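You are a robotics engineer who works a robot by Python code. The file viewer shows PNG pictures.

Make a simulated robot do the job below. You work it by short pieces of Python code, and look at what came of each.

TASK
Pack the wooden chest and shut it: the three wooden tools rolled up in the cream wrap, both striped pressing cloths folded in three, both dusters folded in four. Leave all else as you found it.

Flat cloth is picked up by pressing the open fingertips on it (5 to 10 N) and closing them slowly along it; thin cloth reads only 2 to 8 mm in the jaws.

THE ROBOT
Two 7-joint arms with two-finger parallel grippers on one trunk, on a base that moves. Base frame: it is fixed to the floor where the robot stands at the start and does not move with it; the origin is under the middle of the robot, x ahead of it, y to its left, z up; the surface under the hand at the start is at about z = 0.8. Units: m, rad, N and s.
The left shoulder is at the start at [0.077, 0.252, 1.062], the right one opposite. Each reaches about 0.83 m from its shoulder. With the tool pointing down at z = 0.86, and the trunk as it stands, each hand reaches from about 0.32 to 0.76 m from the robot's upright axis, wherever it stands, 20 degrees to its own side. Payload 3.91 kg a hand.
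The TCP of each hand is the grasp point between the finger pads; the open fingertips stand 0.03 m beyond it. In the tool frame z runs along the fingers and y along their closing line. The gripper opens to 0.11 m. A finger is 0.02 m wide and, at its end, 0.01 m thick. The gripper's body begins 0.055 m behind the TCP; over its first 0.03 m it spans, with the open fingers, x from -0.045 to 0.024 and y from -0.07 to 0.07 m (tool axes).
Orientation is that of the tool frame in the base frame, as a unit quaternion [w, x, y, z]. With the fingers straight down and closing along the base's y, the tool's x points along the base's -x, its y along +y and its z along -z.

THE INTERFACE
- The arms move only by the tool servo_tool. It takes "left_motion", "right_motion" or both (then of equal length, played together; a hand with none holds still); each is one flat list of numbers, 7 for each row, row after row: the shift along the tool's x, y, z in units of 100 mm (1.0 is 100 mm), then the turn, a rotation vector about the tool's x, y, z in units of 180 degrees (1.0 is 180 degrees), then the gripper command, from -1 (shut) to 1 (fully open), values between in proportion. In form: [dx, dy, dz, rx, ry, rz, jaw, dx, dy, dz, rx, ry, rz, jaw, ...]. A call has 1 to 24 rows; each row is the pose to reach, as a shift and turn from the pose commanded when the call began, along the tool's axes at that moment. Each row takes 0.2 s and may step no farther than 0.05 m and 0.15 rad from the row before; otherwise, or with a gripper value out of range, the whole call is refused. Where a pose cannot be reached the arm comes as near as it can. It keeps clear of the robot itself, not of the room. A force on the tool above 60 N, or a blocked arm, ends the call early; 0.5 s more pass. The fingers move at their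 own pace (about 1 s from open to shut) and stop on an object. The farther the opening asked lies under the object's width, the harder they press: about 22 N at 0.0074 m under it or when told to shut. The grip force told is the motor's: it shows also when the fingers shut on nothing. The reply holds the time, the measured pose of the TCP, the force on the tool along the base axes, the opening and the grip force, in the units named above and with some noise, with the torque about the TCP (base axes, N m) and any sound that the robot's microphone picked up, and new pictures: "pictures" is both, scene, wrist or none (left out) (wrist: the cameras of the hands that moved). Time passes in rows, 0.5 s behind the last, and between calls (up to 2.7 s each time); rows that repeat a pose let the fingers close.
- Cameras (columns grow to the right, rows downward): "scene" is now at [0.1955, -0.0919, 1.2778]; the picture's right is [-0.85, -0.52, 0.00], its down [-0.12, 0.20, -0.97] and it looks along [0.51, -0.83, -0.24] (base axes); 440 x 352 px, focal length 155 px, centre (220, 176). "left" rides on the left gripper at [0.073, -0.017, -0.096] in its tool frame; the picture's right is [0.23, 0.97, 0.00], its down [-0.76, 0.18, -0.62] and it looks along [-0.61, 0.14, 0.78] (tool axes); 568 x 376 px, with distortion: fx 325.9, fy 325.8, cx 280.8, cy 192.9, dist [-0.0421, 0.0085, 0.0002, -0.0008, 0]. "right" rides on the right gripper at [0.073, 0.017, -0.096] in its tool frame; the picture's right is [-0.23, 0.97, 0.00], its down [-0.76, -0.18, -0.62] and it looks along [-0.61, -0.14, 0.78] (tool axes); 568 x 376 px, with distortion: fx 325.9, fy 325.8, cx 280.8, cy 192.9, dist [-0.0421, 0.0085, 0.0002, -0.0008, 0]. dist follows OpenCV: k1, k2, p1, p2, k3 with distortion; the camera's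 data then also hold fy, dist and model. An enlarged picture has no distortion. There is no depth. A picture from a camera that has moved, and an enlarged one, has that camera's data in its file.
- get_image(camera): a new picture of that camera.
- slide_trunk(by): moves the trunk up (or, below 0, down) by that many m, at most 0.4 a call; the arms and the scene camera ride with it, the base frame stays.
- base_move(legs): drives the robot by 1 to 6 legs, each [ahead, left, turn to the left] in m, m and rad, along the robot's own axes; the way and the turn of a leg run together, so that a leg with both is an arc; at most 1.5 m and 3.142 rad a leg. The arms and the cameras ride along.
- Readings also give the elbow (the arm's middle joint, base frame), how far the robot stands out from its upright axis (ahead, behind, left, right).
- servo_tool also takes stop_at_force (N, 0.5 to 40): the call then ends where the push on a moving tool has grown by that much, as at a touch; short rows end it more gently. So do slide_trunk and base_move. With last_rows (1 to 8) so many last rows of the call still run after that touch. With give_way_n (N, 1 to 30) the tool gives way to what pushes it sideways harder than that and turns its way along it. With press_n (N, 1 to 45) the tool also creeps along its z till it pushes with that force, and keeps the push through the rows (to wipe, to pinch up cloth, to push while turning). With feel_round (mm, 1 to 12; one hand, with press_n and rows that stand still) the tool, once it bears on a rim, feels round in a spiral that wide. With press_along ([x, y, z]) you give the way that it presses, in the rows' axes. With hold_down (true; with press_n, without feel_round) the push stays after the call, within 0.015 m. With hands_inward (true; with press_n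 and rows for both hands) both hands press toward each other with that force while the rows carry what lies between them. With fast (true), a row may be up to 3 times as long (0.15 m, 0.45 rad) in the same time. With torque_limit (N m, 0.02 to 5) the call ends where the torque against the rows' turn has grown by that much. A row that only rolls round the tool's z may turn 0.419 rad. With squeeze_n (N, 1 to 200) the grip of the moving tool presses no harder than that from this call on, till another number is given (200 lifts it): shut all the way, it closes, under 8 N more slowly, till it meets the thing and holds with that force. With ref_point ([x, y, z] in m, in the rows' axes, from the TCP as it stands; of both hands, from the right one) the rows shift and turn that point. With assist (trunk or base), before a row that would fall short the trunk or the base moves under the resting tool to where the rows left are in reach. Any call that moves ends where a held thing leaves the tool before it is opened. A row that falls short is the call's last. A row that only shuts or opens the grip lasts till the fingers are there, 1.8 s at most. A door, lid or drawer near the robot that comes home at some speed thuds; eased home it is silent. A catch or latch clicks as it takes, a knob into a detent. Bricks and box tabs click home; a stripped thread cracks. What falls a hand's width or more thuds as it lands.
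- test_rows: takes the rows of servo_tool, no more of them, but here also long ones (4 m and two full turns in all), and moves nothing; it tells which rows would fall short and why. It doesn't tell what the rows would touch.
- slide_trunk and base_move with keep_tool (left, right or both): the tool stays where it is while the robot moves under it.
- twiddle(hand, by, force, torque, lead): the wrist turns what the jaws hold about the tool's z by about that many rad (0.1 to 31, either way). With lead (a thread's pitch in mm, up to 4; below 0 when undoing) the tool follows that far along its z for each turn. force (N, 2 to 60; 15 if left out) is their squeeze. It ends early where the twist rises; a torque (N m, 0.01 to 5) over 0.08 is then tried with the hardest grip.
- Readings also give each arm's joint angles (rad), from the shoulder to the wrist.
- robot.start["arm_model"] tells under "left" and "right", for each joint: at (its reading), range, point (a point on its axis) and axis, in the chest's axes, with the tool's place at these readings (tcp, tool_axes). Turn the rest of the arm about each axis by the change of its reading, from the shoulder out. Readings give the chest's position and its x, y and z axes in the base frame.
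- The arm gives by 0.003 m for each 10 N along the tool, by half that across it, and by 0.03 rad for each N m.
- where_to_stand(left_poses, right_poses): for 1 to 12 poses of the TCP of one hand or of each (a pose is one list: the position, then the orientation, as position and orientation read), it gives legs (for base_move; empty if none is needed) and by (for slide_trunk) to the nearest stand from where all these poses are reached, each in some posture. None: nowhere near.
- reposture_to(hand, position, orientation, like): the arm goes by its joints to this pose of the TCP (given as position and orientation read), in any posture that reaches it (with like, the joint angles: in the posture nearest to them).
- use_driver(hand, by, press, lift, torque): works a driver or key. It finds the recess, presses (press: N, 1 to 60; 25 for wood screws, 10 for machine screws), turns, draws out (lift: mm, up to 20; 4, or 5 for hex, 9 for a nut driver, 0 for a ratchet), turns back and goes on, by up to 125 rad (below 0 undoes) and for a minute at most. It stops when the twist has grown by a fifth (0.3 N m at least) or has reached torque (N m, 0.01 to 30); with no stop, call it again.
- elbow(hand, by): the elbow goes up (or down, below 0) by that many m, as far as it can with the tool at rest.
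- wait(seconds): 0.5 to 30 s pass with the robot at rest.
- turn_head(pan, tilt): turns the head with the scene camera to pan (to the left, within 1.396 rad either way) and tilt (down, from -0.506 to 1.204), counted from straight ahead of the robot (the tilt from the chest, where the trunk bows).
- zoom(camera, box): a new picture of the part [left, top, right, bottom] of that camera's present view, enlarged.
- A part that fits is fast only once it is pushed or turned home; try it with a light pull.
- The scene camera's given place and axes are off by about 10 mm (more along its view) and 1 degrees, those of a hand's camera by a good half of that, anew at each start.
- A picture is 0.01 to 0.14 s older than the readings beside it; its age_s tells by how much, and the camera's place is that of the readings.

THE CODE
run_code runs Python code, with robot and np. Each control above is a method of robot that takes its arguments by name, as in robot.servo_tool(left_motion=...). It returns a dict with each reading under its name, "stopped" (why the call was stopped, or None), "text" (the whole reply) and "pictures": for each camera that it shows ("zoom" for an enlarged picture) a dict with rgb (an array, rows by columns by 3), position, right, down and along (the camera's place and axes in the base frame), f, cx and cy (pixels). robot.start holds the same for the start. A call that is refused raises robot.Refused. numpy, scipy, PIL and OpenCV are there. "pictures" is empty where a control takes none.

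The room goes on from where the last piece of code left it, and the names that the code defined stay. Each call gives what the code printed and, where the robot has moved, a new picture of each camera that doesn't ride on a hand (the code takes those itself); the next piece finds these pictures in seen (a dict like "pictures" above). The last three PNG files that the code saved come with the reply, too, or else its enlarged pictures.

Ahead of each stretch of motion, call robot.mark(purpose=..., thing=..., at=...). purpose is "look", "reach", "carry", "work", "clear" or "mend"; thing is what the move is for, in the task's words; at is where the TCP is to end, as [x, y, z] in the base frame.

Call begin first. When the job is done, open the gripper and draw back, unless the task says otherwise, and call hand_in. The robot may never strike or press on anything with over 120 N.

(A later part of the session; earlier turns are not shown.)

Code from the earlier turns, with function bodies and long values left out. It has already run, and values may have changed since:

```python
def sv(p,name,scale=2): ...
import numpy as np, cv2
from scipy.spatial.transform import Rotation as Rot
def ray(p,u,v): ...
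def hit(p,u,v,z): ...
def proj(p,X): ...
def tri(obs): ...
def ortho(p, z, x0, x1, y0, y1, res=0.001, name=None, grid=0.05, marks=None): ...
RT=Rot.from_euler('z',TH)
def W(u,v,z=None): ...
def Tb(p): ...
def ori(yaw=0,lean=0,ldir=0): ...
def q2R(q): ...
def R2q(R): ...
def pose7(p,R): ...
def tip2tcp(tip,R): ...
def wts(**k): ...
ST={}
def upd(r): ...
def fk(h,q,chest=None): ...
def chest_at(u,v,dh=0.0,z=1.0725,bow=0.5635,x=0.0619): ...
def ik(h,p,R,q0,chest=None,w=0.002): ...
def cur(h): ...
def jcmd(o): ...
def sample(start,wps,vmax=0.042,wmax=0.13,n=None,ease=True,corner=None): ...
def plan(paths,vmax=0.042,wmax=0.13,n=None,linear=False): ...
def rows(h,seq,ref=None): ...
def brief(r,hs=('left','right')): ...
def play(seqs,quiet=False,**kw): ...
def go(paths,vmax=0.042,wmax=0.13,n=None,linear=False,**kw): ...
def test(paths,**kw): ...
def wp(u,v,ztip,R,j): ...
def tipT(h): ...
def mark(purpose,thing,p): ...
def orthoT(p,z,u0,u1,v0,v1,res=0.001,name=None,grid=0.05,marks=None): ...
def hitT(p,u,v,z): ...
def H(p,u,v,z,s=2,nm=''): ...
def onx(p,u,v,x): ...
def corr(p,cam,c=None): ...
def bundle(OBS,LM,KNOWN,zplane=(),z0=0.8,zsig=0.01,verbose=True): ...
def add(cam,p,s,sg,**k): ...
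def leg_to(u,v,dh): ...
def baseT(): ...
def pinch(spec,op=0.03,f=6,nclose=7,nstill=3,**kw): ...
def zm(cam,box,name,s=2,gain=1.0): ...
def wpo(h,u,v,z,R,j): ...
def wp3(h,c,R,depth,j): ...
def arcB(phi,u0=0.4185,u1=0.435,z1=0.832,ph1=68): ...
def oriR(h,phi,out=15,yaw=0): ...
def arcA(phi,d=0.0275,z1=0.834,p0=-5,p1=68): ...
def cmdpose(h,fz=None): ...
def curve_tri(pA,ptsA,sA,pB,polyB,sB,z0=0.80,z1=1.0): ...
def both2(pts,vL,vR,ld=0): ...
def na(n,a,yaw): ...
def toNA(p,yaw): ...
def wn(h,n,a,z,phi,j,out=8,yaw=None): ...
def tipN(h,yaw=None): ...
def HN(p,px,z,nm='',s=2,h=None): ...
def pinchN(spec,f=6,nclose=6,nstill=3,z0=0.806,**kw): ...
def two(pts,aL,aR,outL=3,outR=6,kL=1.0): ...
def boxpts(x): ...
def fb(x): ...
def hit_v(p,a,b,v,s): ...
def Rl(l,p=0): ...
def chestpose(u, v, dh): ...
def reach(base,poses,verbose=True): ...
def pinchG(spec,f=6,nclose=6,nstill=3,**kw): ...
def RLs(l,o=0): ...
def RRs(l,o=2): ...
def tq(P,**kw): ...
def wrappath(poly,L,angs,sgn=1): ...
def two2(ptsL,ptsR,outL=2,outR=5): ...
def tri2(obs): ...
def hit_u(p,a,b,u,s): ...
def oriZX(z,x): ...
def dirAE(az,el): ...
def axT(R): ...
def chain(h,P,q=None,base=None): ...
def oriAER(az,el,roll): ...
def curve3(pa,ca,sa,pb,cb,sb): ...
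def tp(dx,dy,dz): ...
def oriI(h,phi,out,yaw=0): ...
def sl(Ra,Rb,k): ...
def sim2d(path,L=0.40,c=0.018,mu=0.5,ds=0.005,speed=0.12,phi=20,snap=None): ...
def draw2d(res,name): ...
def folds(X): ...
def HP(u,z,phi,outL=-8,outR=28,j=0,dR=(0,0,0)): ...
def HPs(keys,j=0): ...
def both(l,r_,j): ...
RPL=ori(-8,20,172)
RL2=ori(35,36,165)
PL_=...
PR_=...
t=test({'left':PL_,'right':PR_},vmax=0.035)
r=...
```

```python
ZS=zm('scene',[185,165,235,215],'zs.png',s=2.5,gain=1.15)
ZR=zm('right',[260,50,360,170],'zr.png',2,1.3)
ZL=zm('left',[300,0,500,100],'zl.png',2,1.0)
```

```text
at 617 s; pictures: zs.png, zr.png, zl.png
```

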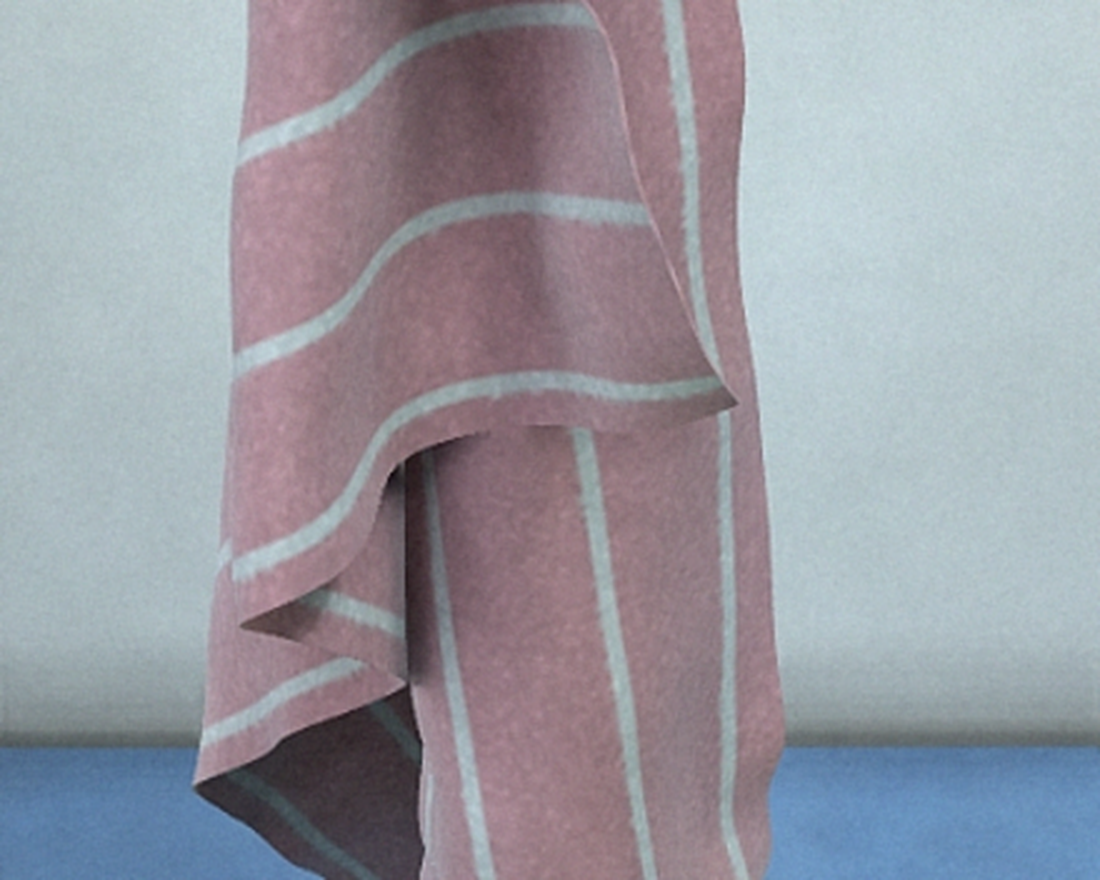

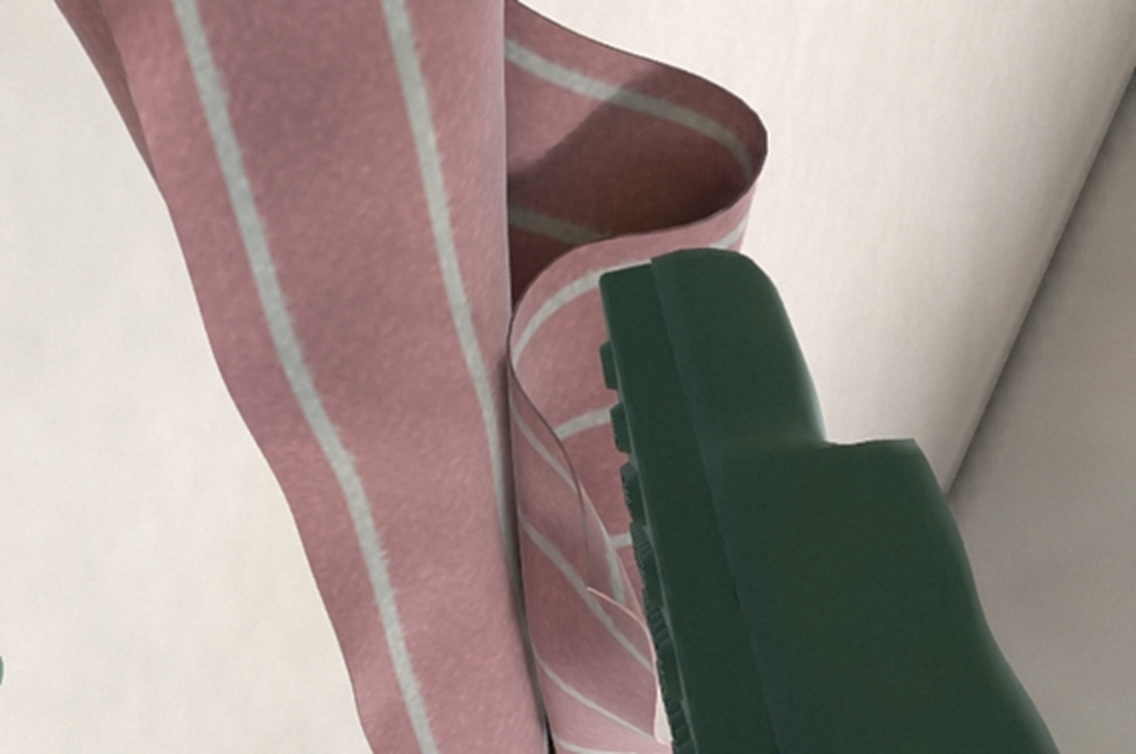

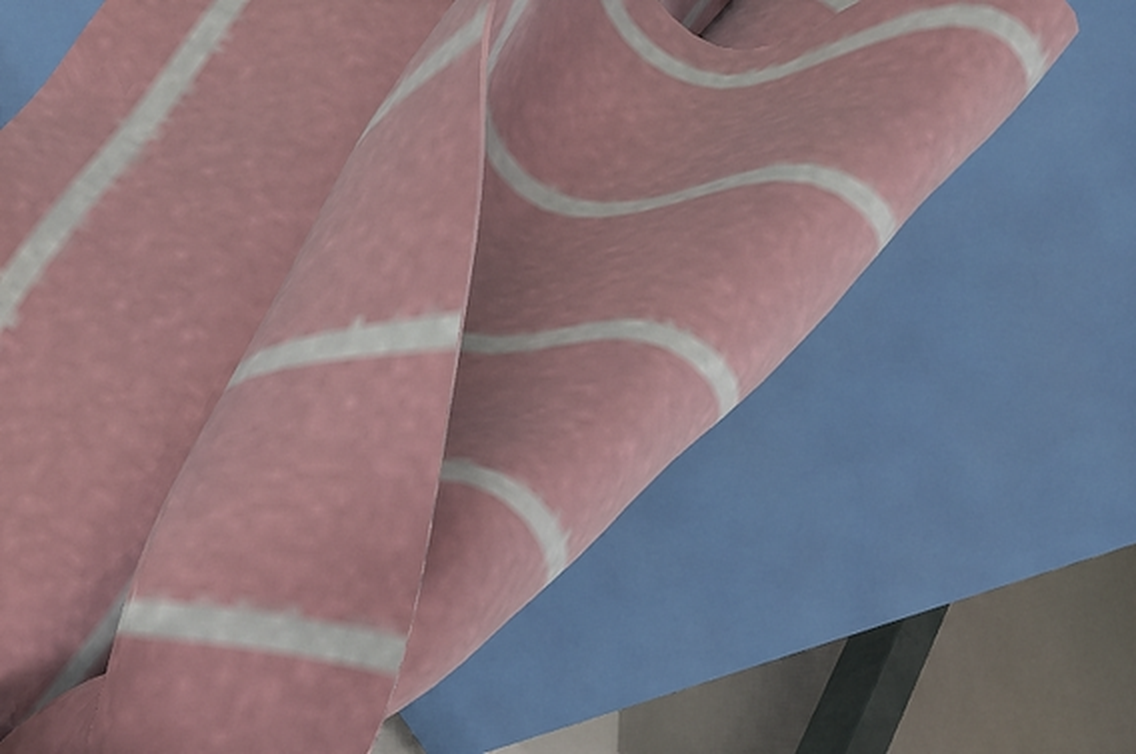

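```python
print('B',tri2([(ZS,738,403,2.5),(ZR,588,590,2)]))
print('long edge'); curve3(ZS,[(700,418),(640,429),(560,425),(480,433),(400,465)],2.5,ZR,[(588,590),(582,510),(570,460),(535,410),(512,365),(515,320),(545,270)],2)
print('short edge'); curve3(ZS,[(718,375),(690,315),(650,215)],2.5,ZR,[(588,590),(620,605),(645,630),(660,680),(662,740)],2)
print('panel stripe 1'); curve3(ZS,[(680,100),(700,300),(725,450),(728,650)],2.5,ZR,[(185,0),(230,180),(290,370),(350,480),(385,580),(430,750)],2)
print('panel stripe 2'); curve3(ZS,[(580,435),(600,550),(630,720)],2.5,ZR,[(395,0),(420,150),(450,290),(490,410),(505,540)],2)
```

```text
B (array([0.6148, 0.4812, 1.1664]), [0.003, 0.003])
long edge
   (array([0.6199, 0.4892, 1.1584]), [0.0, 0.0])
   (array([0.6293, 0.4985, 1.1507]), [0.0, 0.0])
   (array([0.6386, 0.5117, 1.1457]), [0.0, 0.0])
   (array([0.6389, 0.5247, 1.1439]), [0.0, 0.0])
   (array([0.6381, 0.5337, 1.1429]), [0.0056, 0.0056])
short edge
   (array([0.6122, 0.4846, 1.1724]), [0.0026, 0.0026])
   (array([0.6173, 0.4898, 1.1789]), [0.0014, 0.0014])
   (array([0.616 , 0.497 , 1.1951]), [0.0, 0.0])
panel stripe 1
   (array([0.6642, 0.4929, 1.1923]), [0.0, 0.0])
   (array([0.6641, 0.4892, 1.1554]), [0.0, 0.0])
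   (array([0.6646, 0.4845, 1.1255]), [0.0001, 0.0001])
   (array([0.6628, 0.4832, 1.0849]), [0.0, 0.0])
panel stripe 2
   (array([0.6466, 0.5088, 1.1391]), [0.0, 0.0])
   (array([0.6449, 0.5056, 1.1176]), [0.0001, 0.0001])
   (array([0.6405, 0.5003, 1.0859]), [0.0, 0.0])
at 617 s; pictures: none, as the robot has not moved
```

```python
RB=oriAER(56,-10,0); axB=RT.inv().apply(RB.apply(np.eye(3)))
Bp=np.array([0.615,0.481,1.166])
S1=Bp-0.018*axB[2]-0.002*axB[0]+np.array([0,-0.003,0.004])
PR_=[wp(0.565,0.385,1.10,oriAER(60,3,0),0.04),wp(*(S1-0.035*axB[2]),oriAER(57,-8,0),0.034),wp(*S1,RB,0.034)]
t=test({'right':PR_+[wp(*(S1+0.04*axB[2]),RB,0.03)]})
mark('reach','pink striped pressing cloth',PR_[-1][0])
r=go({'right':PR_},vmax=0.03,quiet=True); brief(r,('right',))
ZS=zm('scene',[200,168,245,213],'zs.png',s=2.5,gain=1.15)
ZR=zm('right',[170,30,370,200],'zr.png',2,1.3)
```

```text
N 7 every row is in reach
t=620.3 
 right T[0.5883 0.4399 1.1802] z^[ 0.55  0.82 -0.17] open 0.0338 grip 0.1 F[-0.4 -0.3  0.3] q[ 1.59  0.67 -0.99  2.01  1.06 -0.64  0.35] elbowT[0.35 0.03 1.09]
  > right joints allow a turn about the tool's z of: [3.316, -6.109]
at 621 s; pictures: scene, zs.png, zr.png
```

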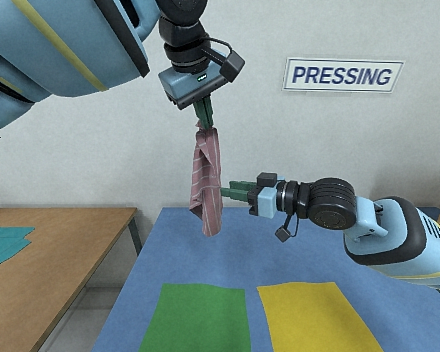

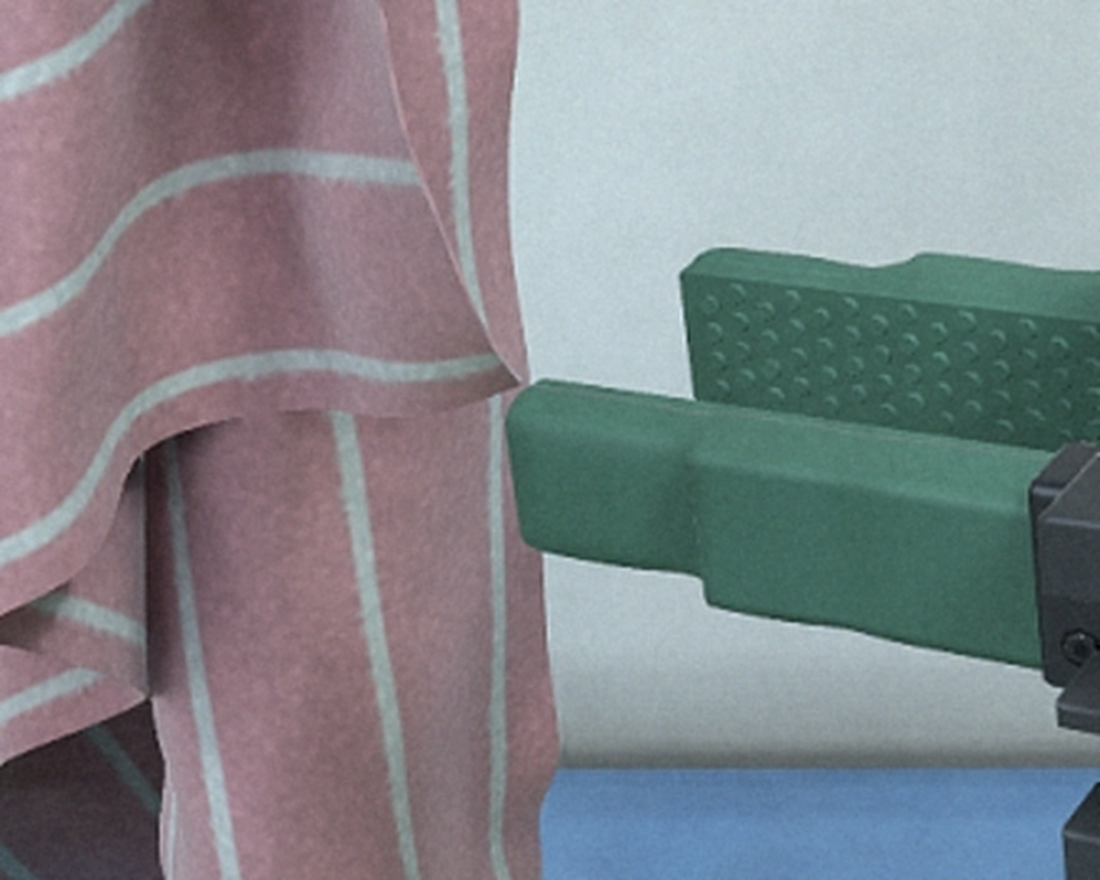

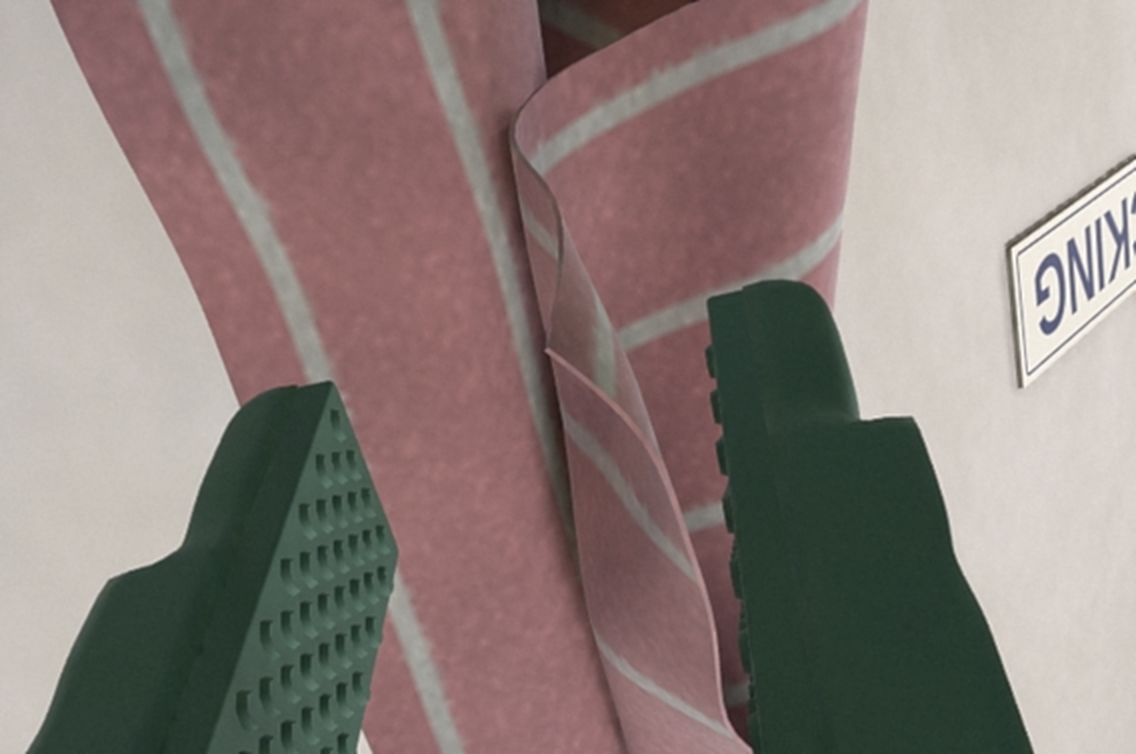

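```python
t=tipT('right'); Rm=Rot.from_quat(np.roll(ST['right_orientation'],-1)); axm=RT.inv().apply(Rm.apply(np.eye(3)))
Bx=tri2([(ZS,522,383,2.5),(ZR,547,350,2)]); print(Bx, axm@(Bx[0]-t))
Fx=tri2([(ZS,682,274,2.5),(ZR,398,552,2)]); print('far finger upper inner (expect -0.01,-0.017,0)',Fx, axm@(Fx[0]-t))
print('long edge'); curve3(ZS,[(470,405),(400,417),(320,410)],2.5,ZR,[(547,350),(557,280),(558,215),(540,175),(512,140)],2)
```

```text
(array([0.6137, 0.4806, 1.1682]), [0.0035, 0.0035]) [0.00346268 0.00166849 0.01930296]
far finger upper inner (expect -0.01,-0.017,0) (array([0.6201, 0.4588, 1.1813]), [0.0034, 0.0034]) [-0.00691026 -0.01580608  0.00272431]
long edge
   (array([0.6191, 0.4895, 1.1583]), [0.0, 0.0])
   (array([0.6289, 0.4986, 1.1519]), [0.0015, 0.0015])
   (array([0.636 , 0.509 , 1.1511]), [0.0039, 0.0039])
at 621 s; pictures: none, as the robot has not moved
```

```python
seq=[wp(*tp(-0.001,0.001,0.012),RB,0.032),wp(*tp(-0.001,0.001,0.026),RB,0.028),wp(*tp(-0.001,0.001,0.036),RB,0.022),wp(*tp(-0.001,0.0012,0.0365),RB,0.008),wp(*tp(-0.001,0.0015,0.037),RB,0.0)]
r=play({'right':seq},quiet=True); brief(r,('right',))
ZS=zm('scene',[195,168,240,213],'zs.png',s=2.5,gain=1.15)
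ZR=zm('right',[170,30,370,200],'zr.png',2,1.3)
```

```text
t=622.8 
 right T[0.6073 0.4712 1.1744] z^[ 0.55  0.82 -0.17] open 0.0017 grip 13.5 F[-0.1 -0.2  0.7] q[ 1.6   0.56 -1.01  1.91  1.01 -0.64  0.34] elbowT[0.37 0.06 1.09]
  > right joints allow a turn about the tool's z of: [3.316, -6.283]
at 623 s; pictures: scene, zs.png, zr.png
```

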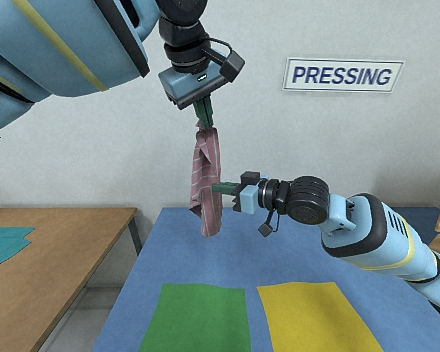

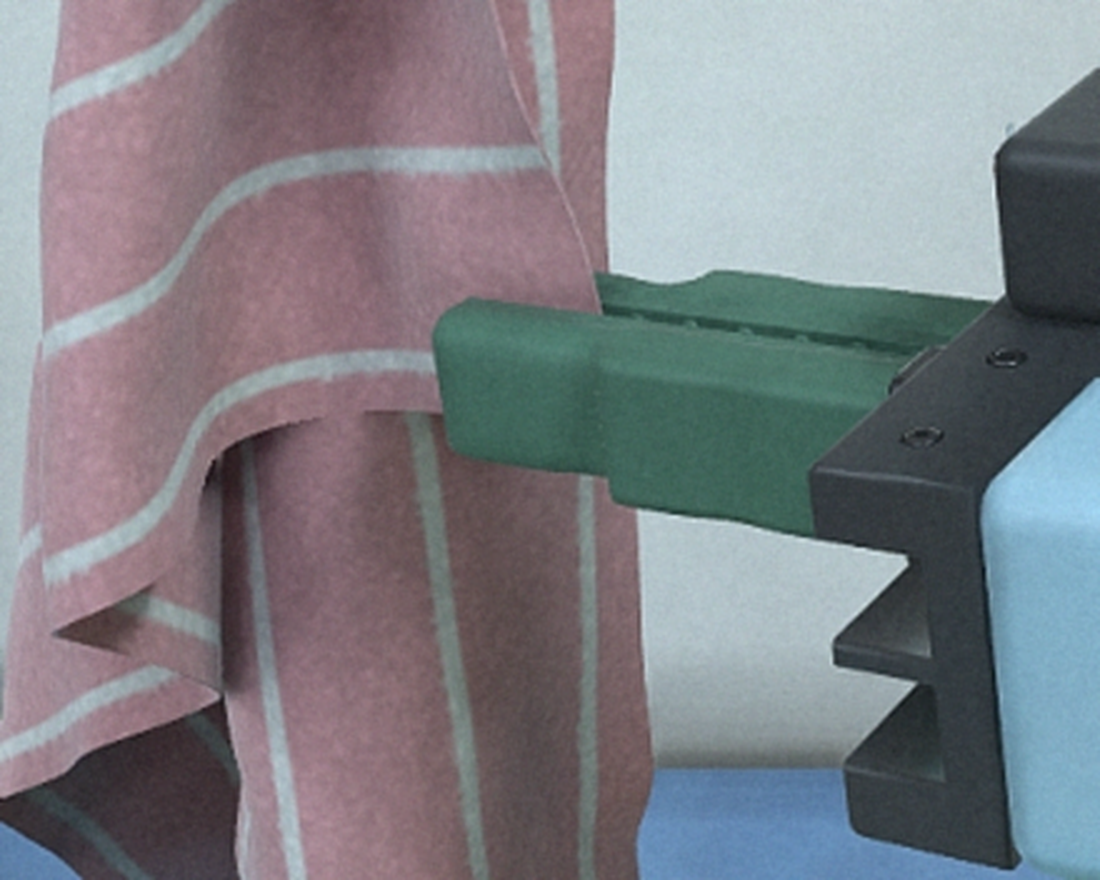

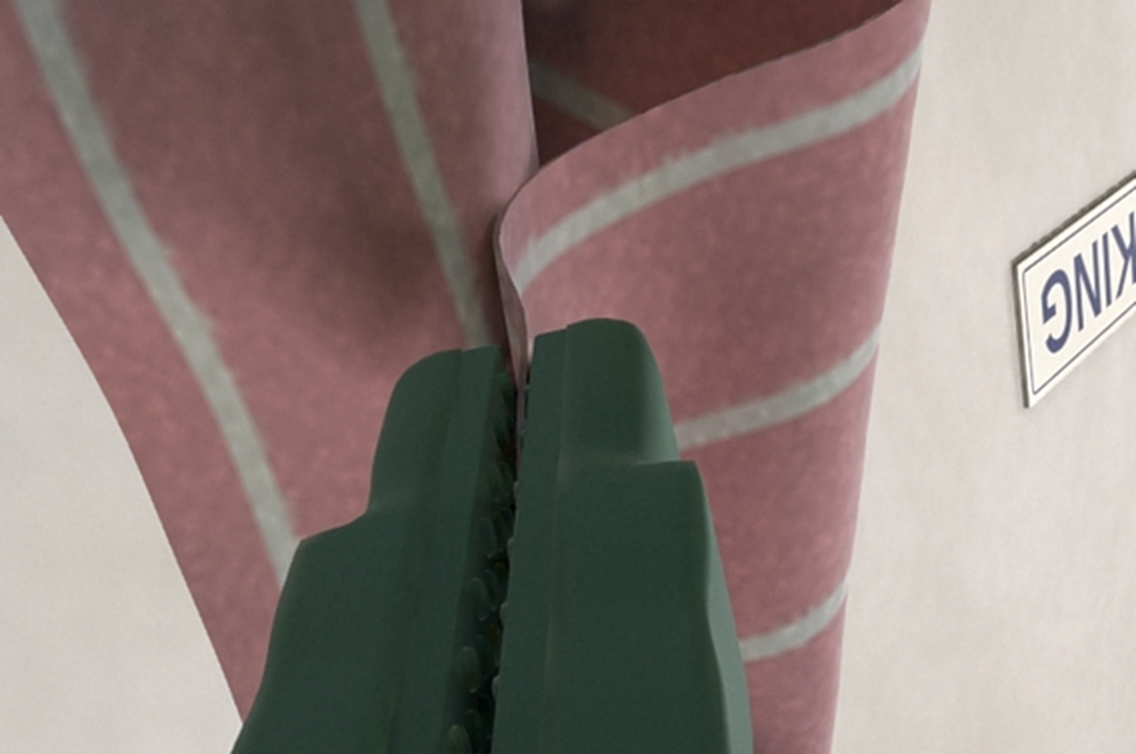

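```python
tl=tipT('left'); tr=tipT('right'); print(np.linalg.norm(tl-tr))
RRh=oriR('right',33,28,-15); print(axT(RRh))
RL5=oriAER(-50,-28,0)
PL_=[];PR_=[]
for k in (0.2,0.4,0.6,0.8,1.0):
    pr=tr+(np.array([0.645,0.44,1.335])-tr)*k
    a=np.radians(168-125*k); d=0.150
    pl=pr+np.array([0.015-0.04*k,d*np.sin(a),-d*np.cos(a)])
    PL_.append(wp(*pl,sl(RL2,RL5,k),0)); PR_.append(wp(*pr,sl(RB,RRh,k),0)); print(pl.round(3),pr.round(3))
t=test({'left':PL_,'right':PR_},vmax=0.03,wmax=0.13)
```

```text
0.15316798322063552
[[ 0.02 -0.92 -0.39]
 [-0.81  0.22 -0.54]
 [ 0.59  0.33 -0.74]]
[0.635 0.575 1.322] [0.628 0.485 1.202]
[0.631 0.606 1.306] [0.632 0.473 1.236]
[0.628 0.612 1.277] [0.637 0.462 1.269]
[0.624 0.59  1.246] [0.641 0.451 1.302]
[0.62  0.542 1.225] [0.645 0.44  1.335]
N 11 every row is in reach
at 623 s; pictures: scene
```

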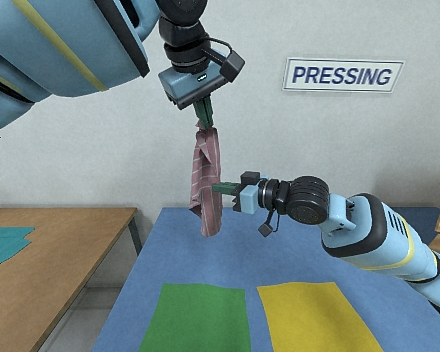

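```python
mark('work','pink striped pressing cloth',PR_[-1][0])
r=go({'left':PL_,'right':PR_},vmax=0.03,wmax=0.13,quiet=True); brief(r)
if not r['stopped']:
    r=play({'left':[wp(0.618,0.541,1.222,RL5,0.02),wp(0.612,0.548,1.221,RL5,0.04),wp(0.597,0.568,1.218,oriAER(-49,-23,0),0.04),wp(0.575,0.592,1.20,oriAER(-48,-18,0),0.04),wp(0.56,0.607,1.17,oriAER(-47,-13,0),0.04),wp(0.555,0.61,1.145,oriAER(-46,-9,0),0.04)]},quiet=True); brief(r,('left',))
```

```text
t=626.0 
 left T[0.6025 0.5626 1.2397] z^[ 0.56 -0.68 -0.47] open 0.0025 grip 6.5 F[ 0.7 -3.3 -1.6] q[ 2.04  0.79 -1.2   1.9   1.44 -0.92  0.35] elbowT[0.36 0.94 1.21]
 right T[0.6268 0.4301 1.3577] z^[ 0.59  0.33 -0.74] open 0.0017 grip 13.3 F[-0.6  0.6 -0.2] q[ 2.4   0.3  -1.2   1.29  1.47 -1.51 -0.42] elbowT[0.38 0.15 1.32]
  > left joints allow a turn about the tool's z of: [3.316, -2.618]
  > right joints allow a turn about the tool's z of: [3.491, -2.443]
t=628.2 
 left T[0.5347 0.6306 1.1495] z^[ 0.69 -0.71 -0.16] open 0.0405 grip 0.0 F[ 0.7 -4.8 -2.5] q[ 1.52  1.2  -1.07  2.35  0.72 -0.46  0.79] elbowT[0.25 1.03 1.13]
  > left joints allow a turn about the tool's z of: [5.411, -3.491]
at 629 s; pictures: scene
```

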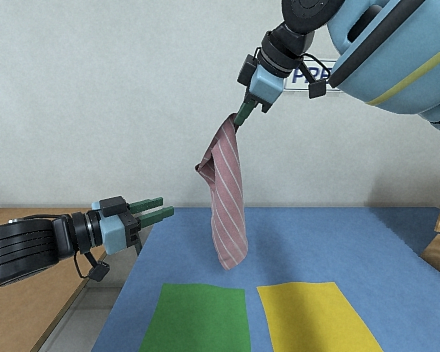

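```python
ZS=zm('scene',[160,115,320,275],'zs.png',s=3,gain=1.1)
ZL=zm('left',[0,0,568,376],'zl.png',2,1.0)
ZR=zm('right',[0,0,568,376],'zr.png',2,1.1)
```

```text
at 633 s; pictures: zs.png, zl.png, zr.png
```

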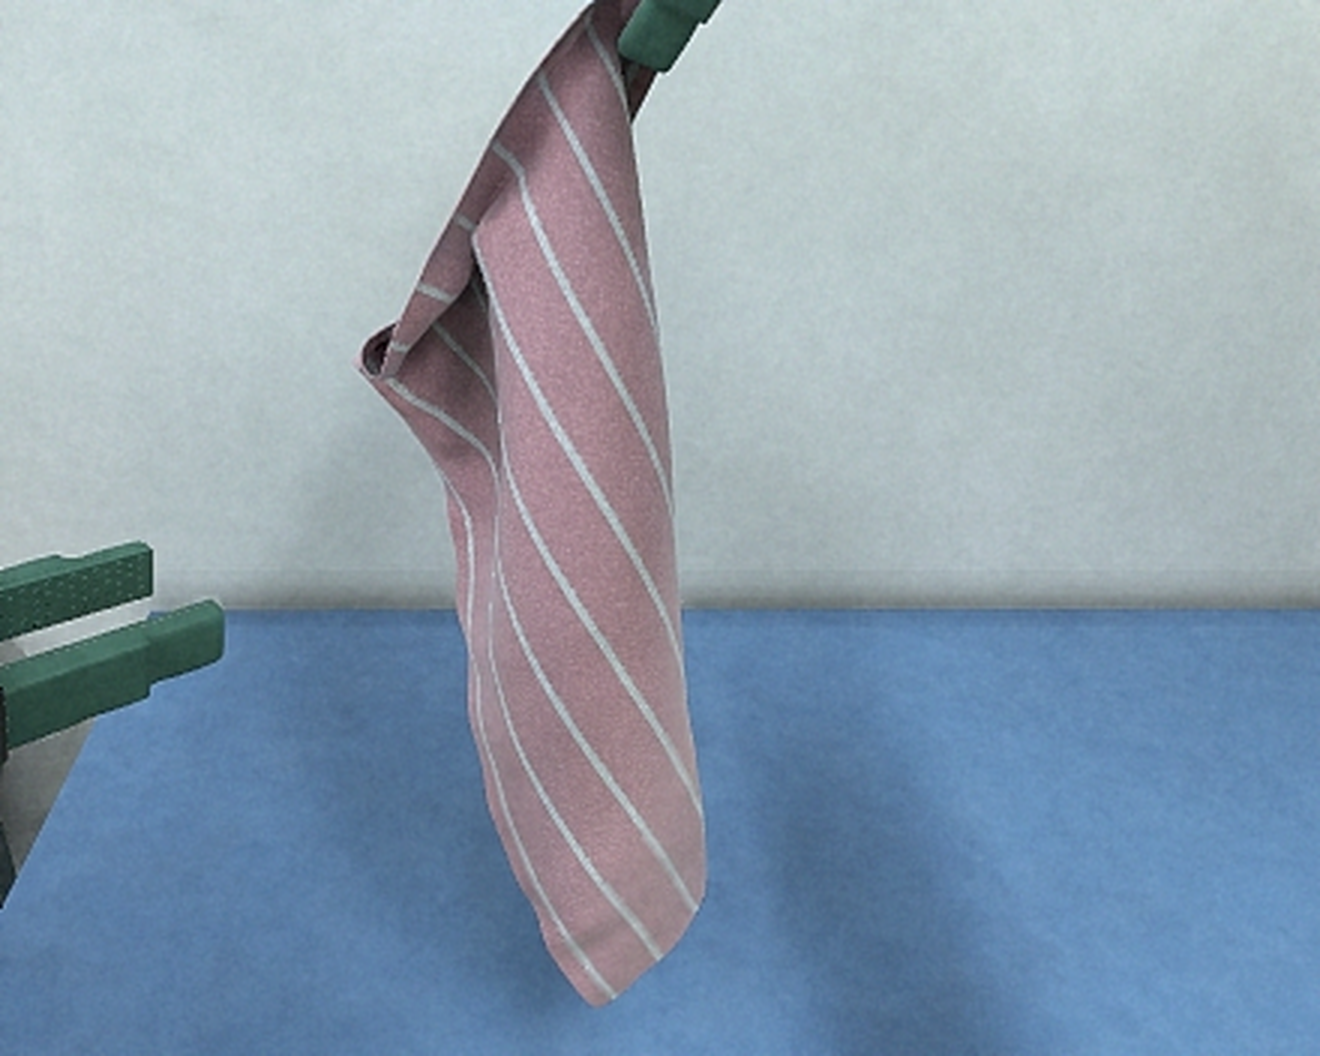

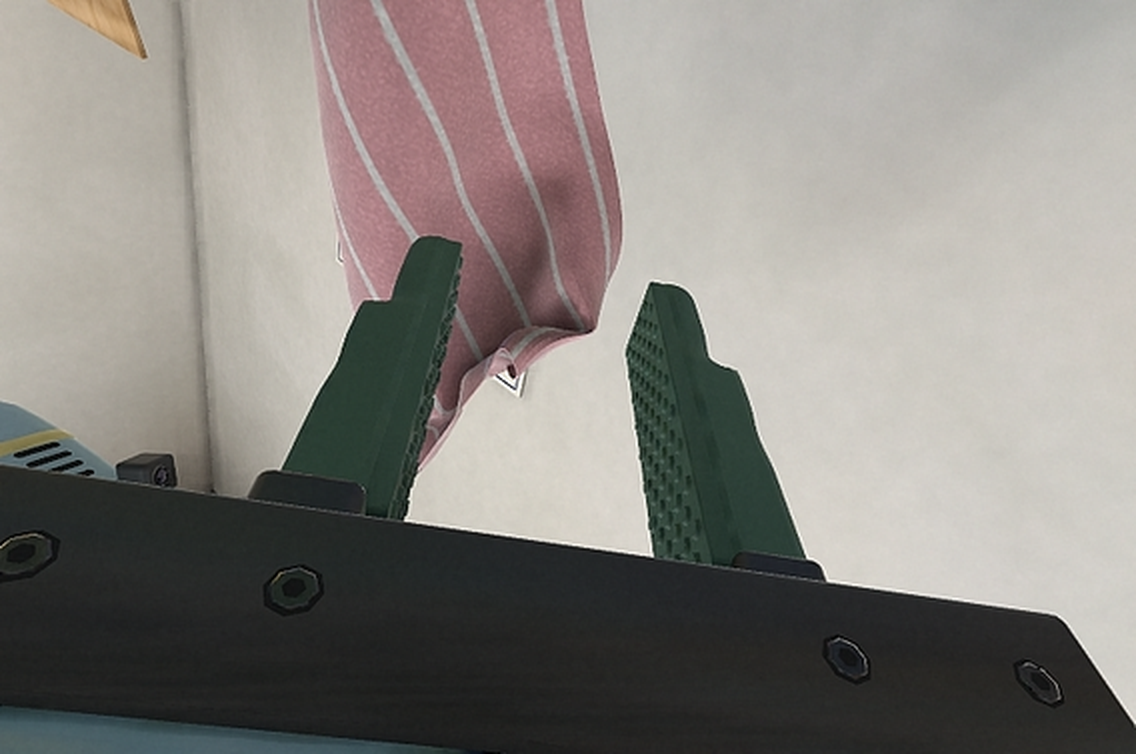

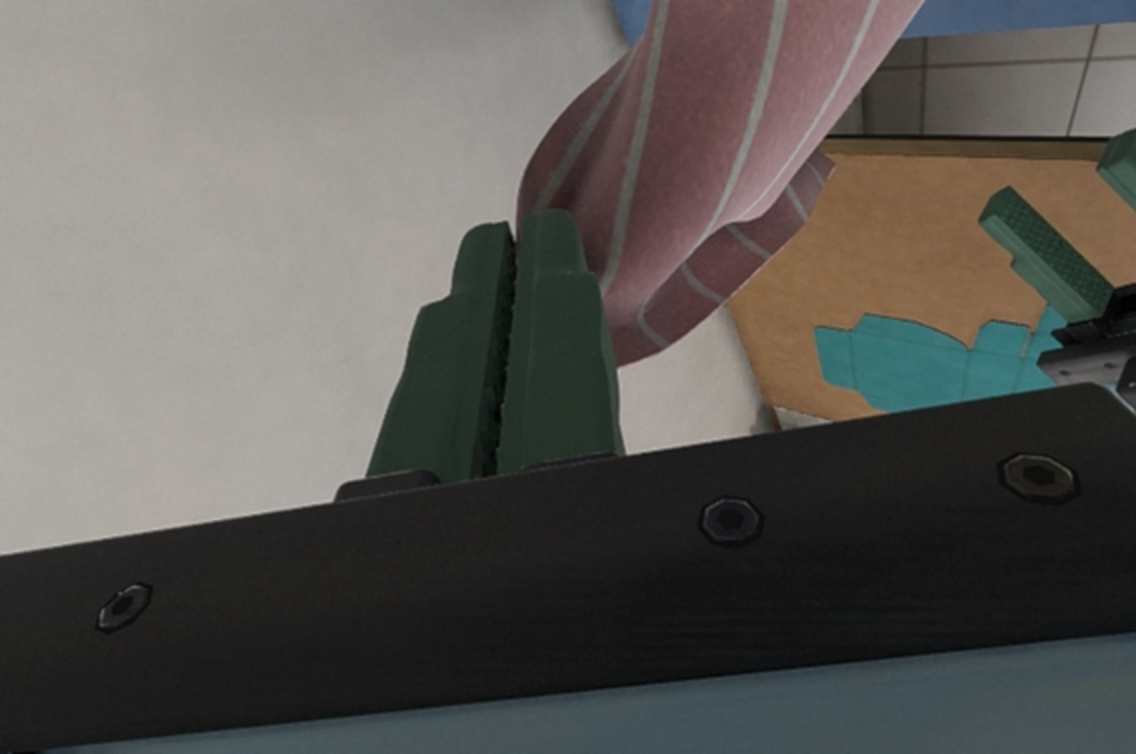

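```python
import inspect
import linecache,re
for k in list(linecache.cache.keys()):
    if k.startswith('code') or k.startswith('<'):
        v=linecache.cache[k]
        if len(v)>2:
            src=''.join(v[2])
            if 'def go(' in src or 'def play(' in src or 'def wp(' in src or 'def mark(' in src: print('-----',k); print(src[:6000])
ZS=zm('scene',[120,60,340,236],'a.png',3)
p=robot.get_image(camera='left')['pictures']['left']; sv(p,'b.png',2); ZL0=p
p=robot.get_image(camera='right')['pictures']['right']; sv(p,'c.png',2); ZR0=p
print(tipT('left'),tipT('right'))
```

```text
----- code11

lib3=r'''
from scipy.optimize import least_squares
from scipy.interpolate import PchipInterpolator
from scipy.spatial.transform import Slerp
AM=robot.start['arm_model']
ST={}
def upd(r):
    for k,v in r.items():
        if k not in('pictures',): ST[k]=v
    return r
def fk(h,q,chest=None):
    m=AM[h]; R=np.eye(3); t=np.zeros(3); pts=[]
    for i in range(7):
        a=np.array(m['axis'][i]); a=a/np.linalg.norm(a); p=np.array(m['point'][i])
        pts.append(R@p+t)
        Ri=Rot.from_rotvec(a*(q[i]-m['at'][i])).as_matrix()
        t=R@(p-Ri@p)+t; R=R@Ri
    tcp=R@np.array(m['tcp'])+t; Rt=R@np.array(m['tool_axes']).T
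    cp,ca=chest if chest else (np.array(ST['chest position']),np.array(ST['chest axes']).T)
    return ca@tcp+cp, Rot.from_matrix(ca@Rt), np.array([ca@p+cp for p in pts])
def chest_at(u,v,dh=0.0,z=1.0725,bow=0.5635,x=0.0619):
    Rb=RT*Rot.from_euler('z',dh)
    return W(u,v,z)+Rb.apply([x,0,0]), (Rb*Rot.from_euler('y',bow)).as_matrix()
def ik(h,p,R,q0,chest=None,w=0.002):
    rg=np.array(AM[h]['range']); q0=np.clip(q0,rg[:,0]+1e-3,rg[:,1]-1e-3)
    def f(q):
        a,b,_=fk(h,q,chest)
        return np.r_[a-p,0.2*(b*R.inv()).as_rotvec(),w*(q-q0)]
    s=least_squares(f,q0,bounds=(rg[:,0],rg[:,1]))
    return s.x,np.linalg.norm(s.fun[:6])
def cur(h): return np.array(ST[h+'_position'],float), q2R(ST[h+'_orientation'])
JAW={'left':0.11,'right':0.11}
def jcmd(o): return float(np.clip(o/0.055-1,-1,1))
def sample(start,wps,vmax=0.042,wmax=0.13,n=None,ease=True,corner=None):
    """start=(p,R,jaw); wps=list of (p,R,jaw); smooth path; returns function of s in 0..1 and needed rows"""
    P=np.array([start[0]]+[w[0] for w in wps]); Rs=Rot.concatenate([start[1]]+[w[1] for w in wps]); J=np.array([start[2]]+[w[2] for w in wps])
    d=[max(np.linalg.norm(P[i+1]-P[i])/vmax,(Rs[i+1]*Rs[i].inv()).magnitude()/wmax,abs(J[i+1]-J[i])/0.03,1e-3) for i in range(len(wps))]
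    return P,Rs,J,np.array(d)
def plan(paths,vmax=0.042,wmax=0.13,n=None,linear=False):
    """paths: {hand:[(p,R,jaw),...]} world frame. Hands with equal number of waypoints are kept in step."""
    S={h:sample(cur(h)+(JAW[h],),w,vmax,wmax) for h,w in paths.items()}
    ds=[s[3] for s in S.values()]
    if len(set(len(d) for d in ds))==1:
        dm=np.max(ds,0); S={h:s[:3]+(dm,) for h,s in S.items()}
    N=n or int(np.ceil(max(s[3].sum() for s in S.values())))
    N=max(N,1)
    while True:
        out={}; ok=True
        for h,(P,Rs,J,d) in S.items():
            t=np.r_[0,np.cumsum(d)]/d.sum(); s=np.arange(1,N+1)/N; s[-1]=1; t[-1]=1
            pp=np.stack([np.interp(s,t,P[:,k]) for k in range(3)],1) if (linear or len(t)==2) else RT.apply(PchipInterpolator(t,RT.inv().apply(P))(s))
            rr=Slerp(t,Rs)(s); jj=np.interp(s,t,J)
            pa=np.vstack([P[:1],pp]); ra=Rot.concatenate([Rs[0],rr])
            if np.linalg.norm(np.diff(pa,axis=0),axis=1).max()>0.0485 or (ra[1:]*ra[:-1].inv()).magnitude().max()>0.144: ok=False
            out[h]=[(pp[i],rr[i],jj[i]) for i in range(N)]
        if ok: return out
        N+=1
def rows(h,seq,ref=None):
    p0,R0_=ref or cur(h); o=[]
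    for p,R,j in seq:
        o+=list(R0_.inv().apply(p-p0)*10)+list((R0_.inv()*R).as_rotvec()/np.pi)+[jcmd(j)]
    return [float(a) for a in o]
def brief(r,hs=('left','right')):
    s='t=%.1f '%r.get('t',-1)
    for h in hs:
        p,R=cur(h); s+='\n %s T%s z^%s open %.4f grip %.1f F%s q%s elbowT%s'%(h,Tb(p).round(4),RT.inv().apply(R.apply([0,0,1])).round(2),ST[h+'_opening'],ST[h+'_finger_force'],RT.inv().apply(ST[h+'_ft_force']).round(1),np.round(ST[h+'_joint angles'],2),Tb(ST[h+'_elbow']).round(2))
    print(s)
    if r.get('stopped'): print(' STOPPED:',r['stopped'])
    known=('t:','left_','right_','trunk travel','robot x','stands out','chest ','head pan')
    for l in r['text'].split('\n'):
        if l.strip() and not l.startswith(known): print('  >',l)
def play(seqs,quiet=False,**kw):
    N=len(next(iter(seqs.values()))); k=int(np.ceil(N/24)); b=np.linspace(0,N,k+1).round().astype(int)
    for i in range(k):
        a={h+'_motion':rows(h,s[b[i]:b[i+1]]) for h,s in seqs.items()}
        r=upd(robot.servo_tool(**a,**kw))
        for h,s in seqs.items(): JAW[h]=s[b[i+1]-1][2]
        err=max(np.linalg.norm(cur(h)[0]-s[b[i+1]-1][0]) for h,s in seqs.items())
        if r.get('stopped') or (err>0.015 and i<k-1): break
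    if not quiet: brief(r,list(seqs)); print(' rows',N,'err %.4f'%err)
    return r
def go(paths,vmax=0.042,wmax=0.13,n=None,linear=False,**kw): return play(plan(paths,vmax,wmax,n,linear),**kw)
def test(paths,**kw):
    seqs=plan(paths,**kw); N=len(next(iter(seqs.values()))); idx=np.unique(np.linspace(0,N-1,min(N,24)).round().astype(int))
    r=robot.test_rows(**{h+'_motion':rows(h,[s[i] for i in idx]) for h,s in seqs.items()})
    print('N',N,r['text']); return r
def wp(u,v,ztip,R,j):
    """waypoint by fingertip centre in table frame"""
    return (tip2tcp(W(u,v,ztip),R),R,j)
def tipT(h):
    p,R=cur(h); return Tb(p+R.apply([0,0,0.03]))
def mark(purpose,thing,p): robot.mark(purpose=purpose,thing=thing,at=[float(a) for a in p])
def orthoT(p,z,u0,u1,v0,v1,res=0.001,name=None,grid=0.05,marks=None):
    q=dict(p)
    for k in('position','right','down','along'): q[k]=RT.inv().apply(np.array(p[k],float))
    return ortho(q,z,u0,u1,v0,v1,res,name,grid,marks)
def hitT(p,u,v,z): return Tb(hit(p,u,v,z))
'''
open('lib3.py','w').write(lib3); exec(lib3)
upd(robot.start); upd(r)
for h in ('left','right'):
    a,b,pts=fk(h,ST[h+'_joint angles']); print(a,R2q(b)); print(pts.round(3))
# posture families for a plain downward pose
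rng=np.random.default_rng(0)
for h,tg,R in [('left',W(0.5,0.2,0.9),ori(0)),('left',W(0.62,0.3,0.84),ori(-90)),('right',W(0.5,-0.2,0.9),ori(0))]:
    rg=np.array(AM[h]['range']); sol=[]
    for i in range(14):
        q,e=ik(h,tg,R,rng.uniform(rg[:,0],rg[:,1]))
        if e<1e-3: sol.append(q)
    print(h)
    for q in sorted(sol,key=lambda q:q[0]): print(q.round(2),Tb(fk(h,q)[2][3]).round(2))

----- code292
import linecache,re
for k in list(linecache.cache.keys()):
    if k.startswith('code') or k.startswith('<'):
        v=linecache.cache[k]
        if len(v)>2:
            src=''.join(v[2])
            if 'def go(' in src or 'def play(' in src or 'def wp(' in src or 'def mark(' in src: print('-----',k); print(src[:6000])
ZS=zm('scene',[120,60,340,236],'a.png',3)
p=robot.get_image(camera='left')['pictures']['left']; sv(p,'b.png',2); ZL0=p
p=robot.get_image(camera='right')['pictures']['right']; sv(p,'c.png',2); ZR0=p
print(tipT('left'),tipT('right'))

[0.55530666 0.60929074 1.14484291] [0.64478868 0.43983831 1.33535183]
at 635 s; pictures: a.png, b.png, c.png
```

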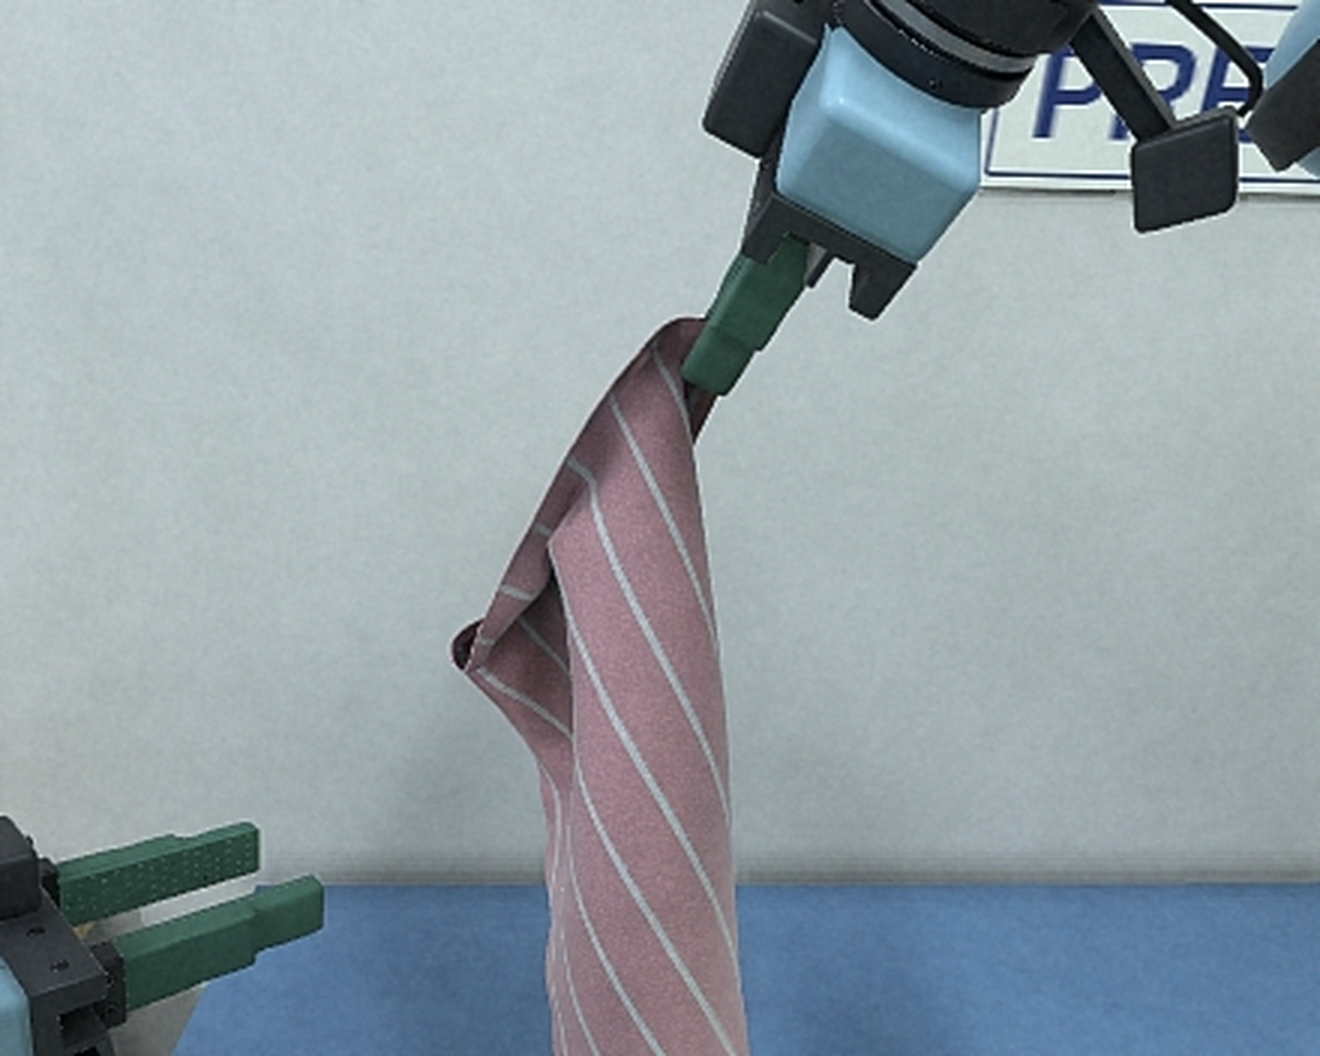

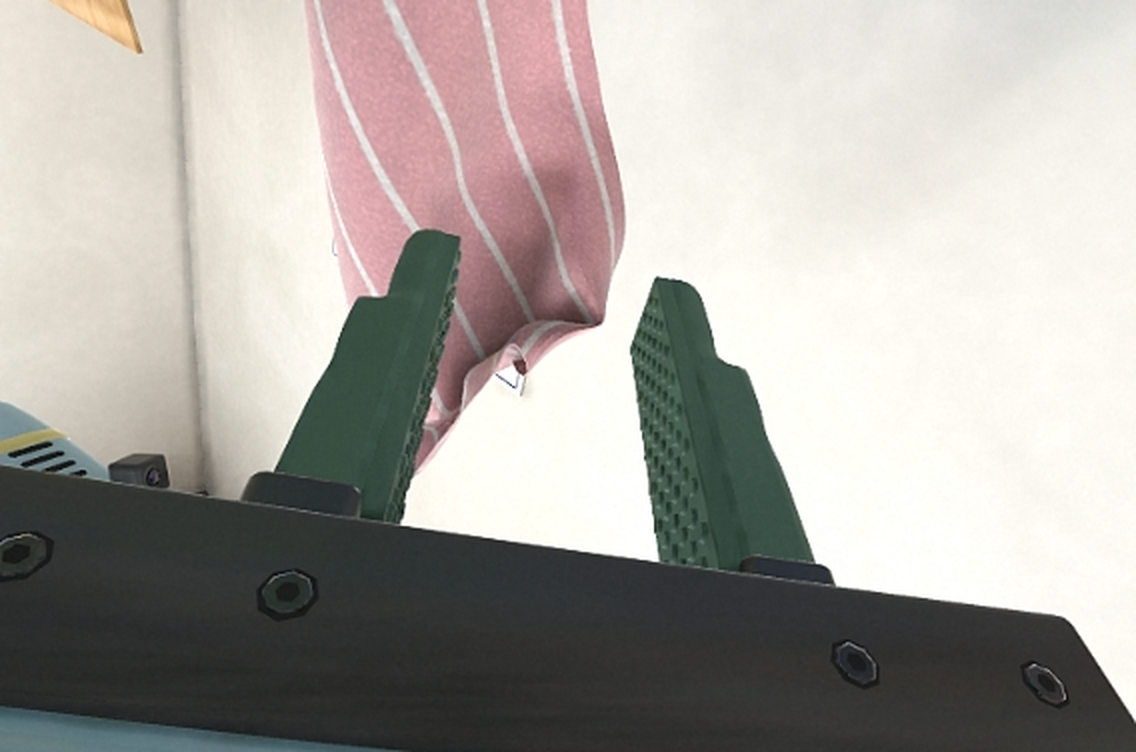

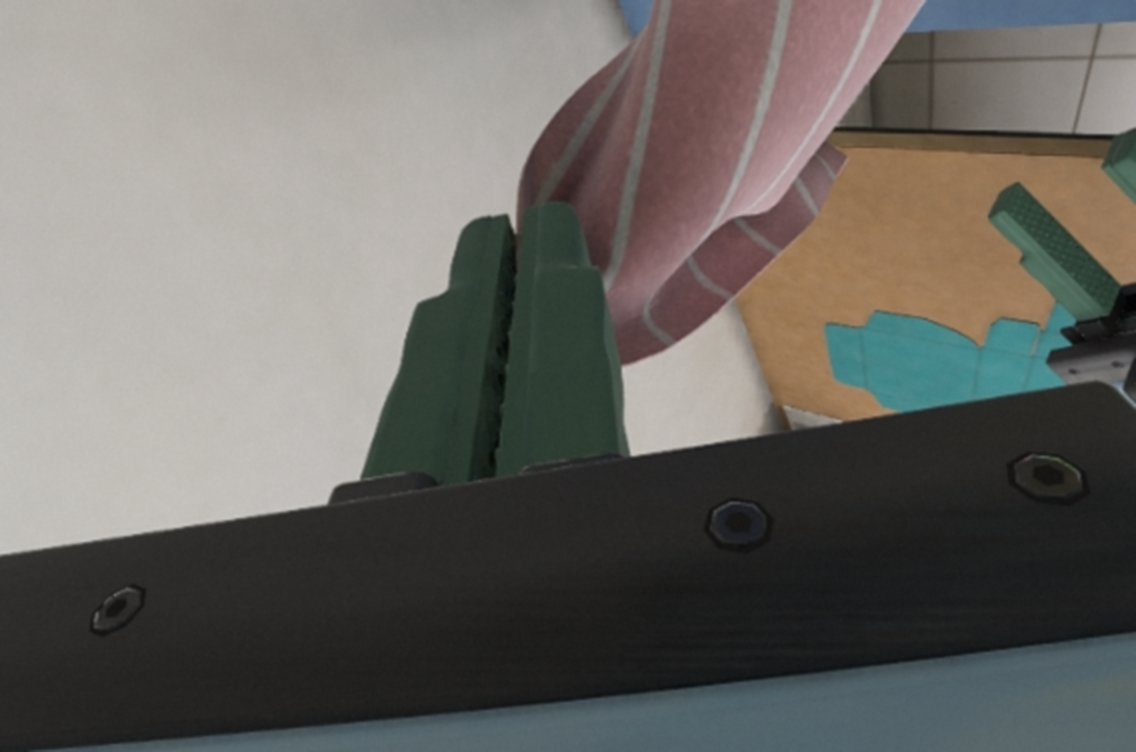

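```python
ZS2=zm('scene',[180,135,240,195],'a.png',2,1.2)
ZL2=zm('left',[215,110,335,230],'b.png',2)
ZR2=zm('right',[300,50,450,200],'c.png',2,1.3)
for z in (ZS2,ZL2,ZR2): print(z['rgb'].shape,z['f'],Tb(np.array(z['position'])))
```

```text
(352, 440, 3) 907.6 [0.25759534 0.49170213 1.37195158]
(377, 568, 3) 1018.8 [0.45251757 0.69691241 1.09237046]
(377, 568, 3) 802.1 [0.55925786 0.34902568 1.38985049]
at 635 s; pictures: a.png, b.png, c.png
```

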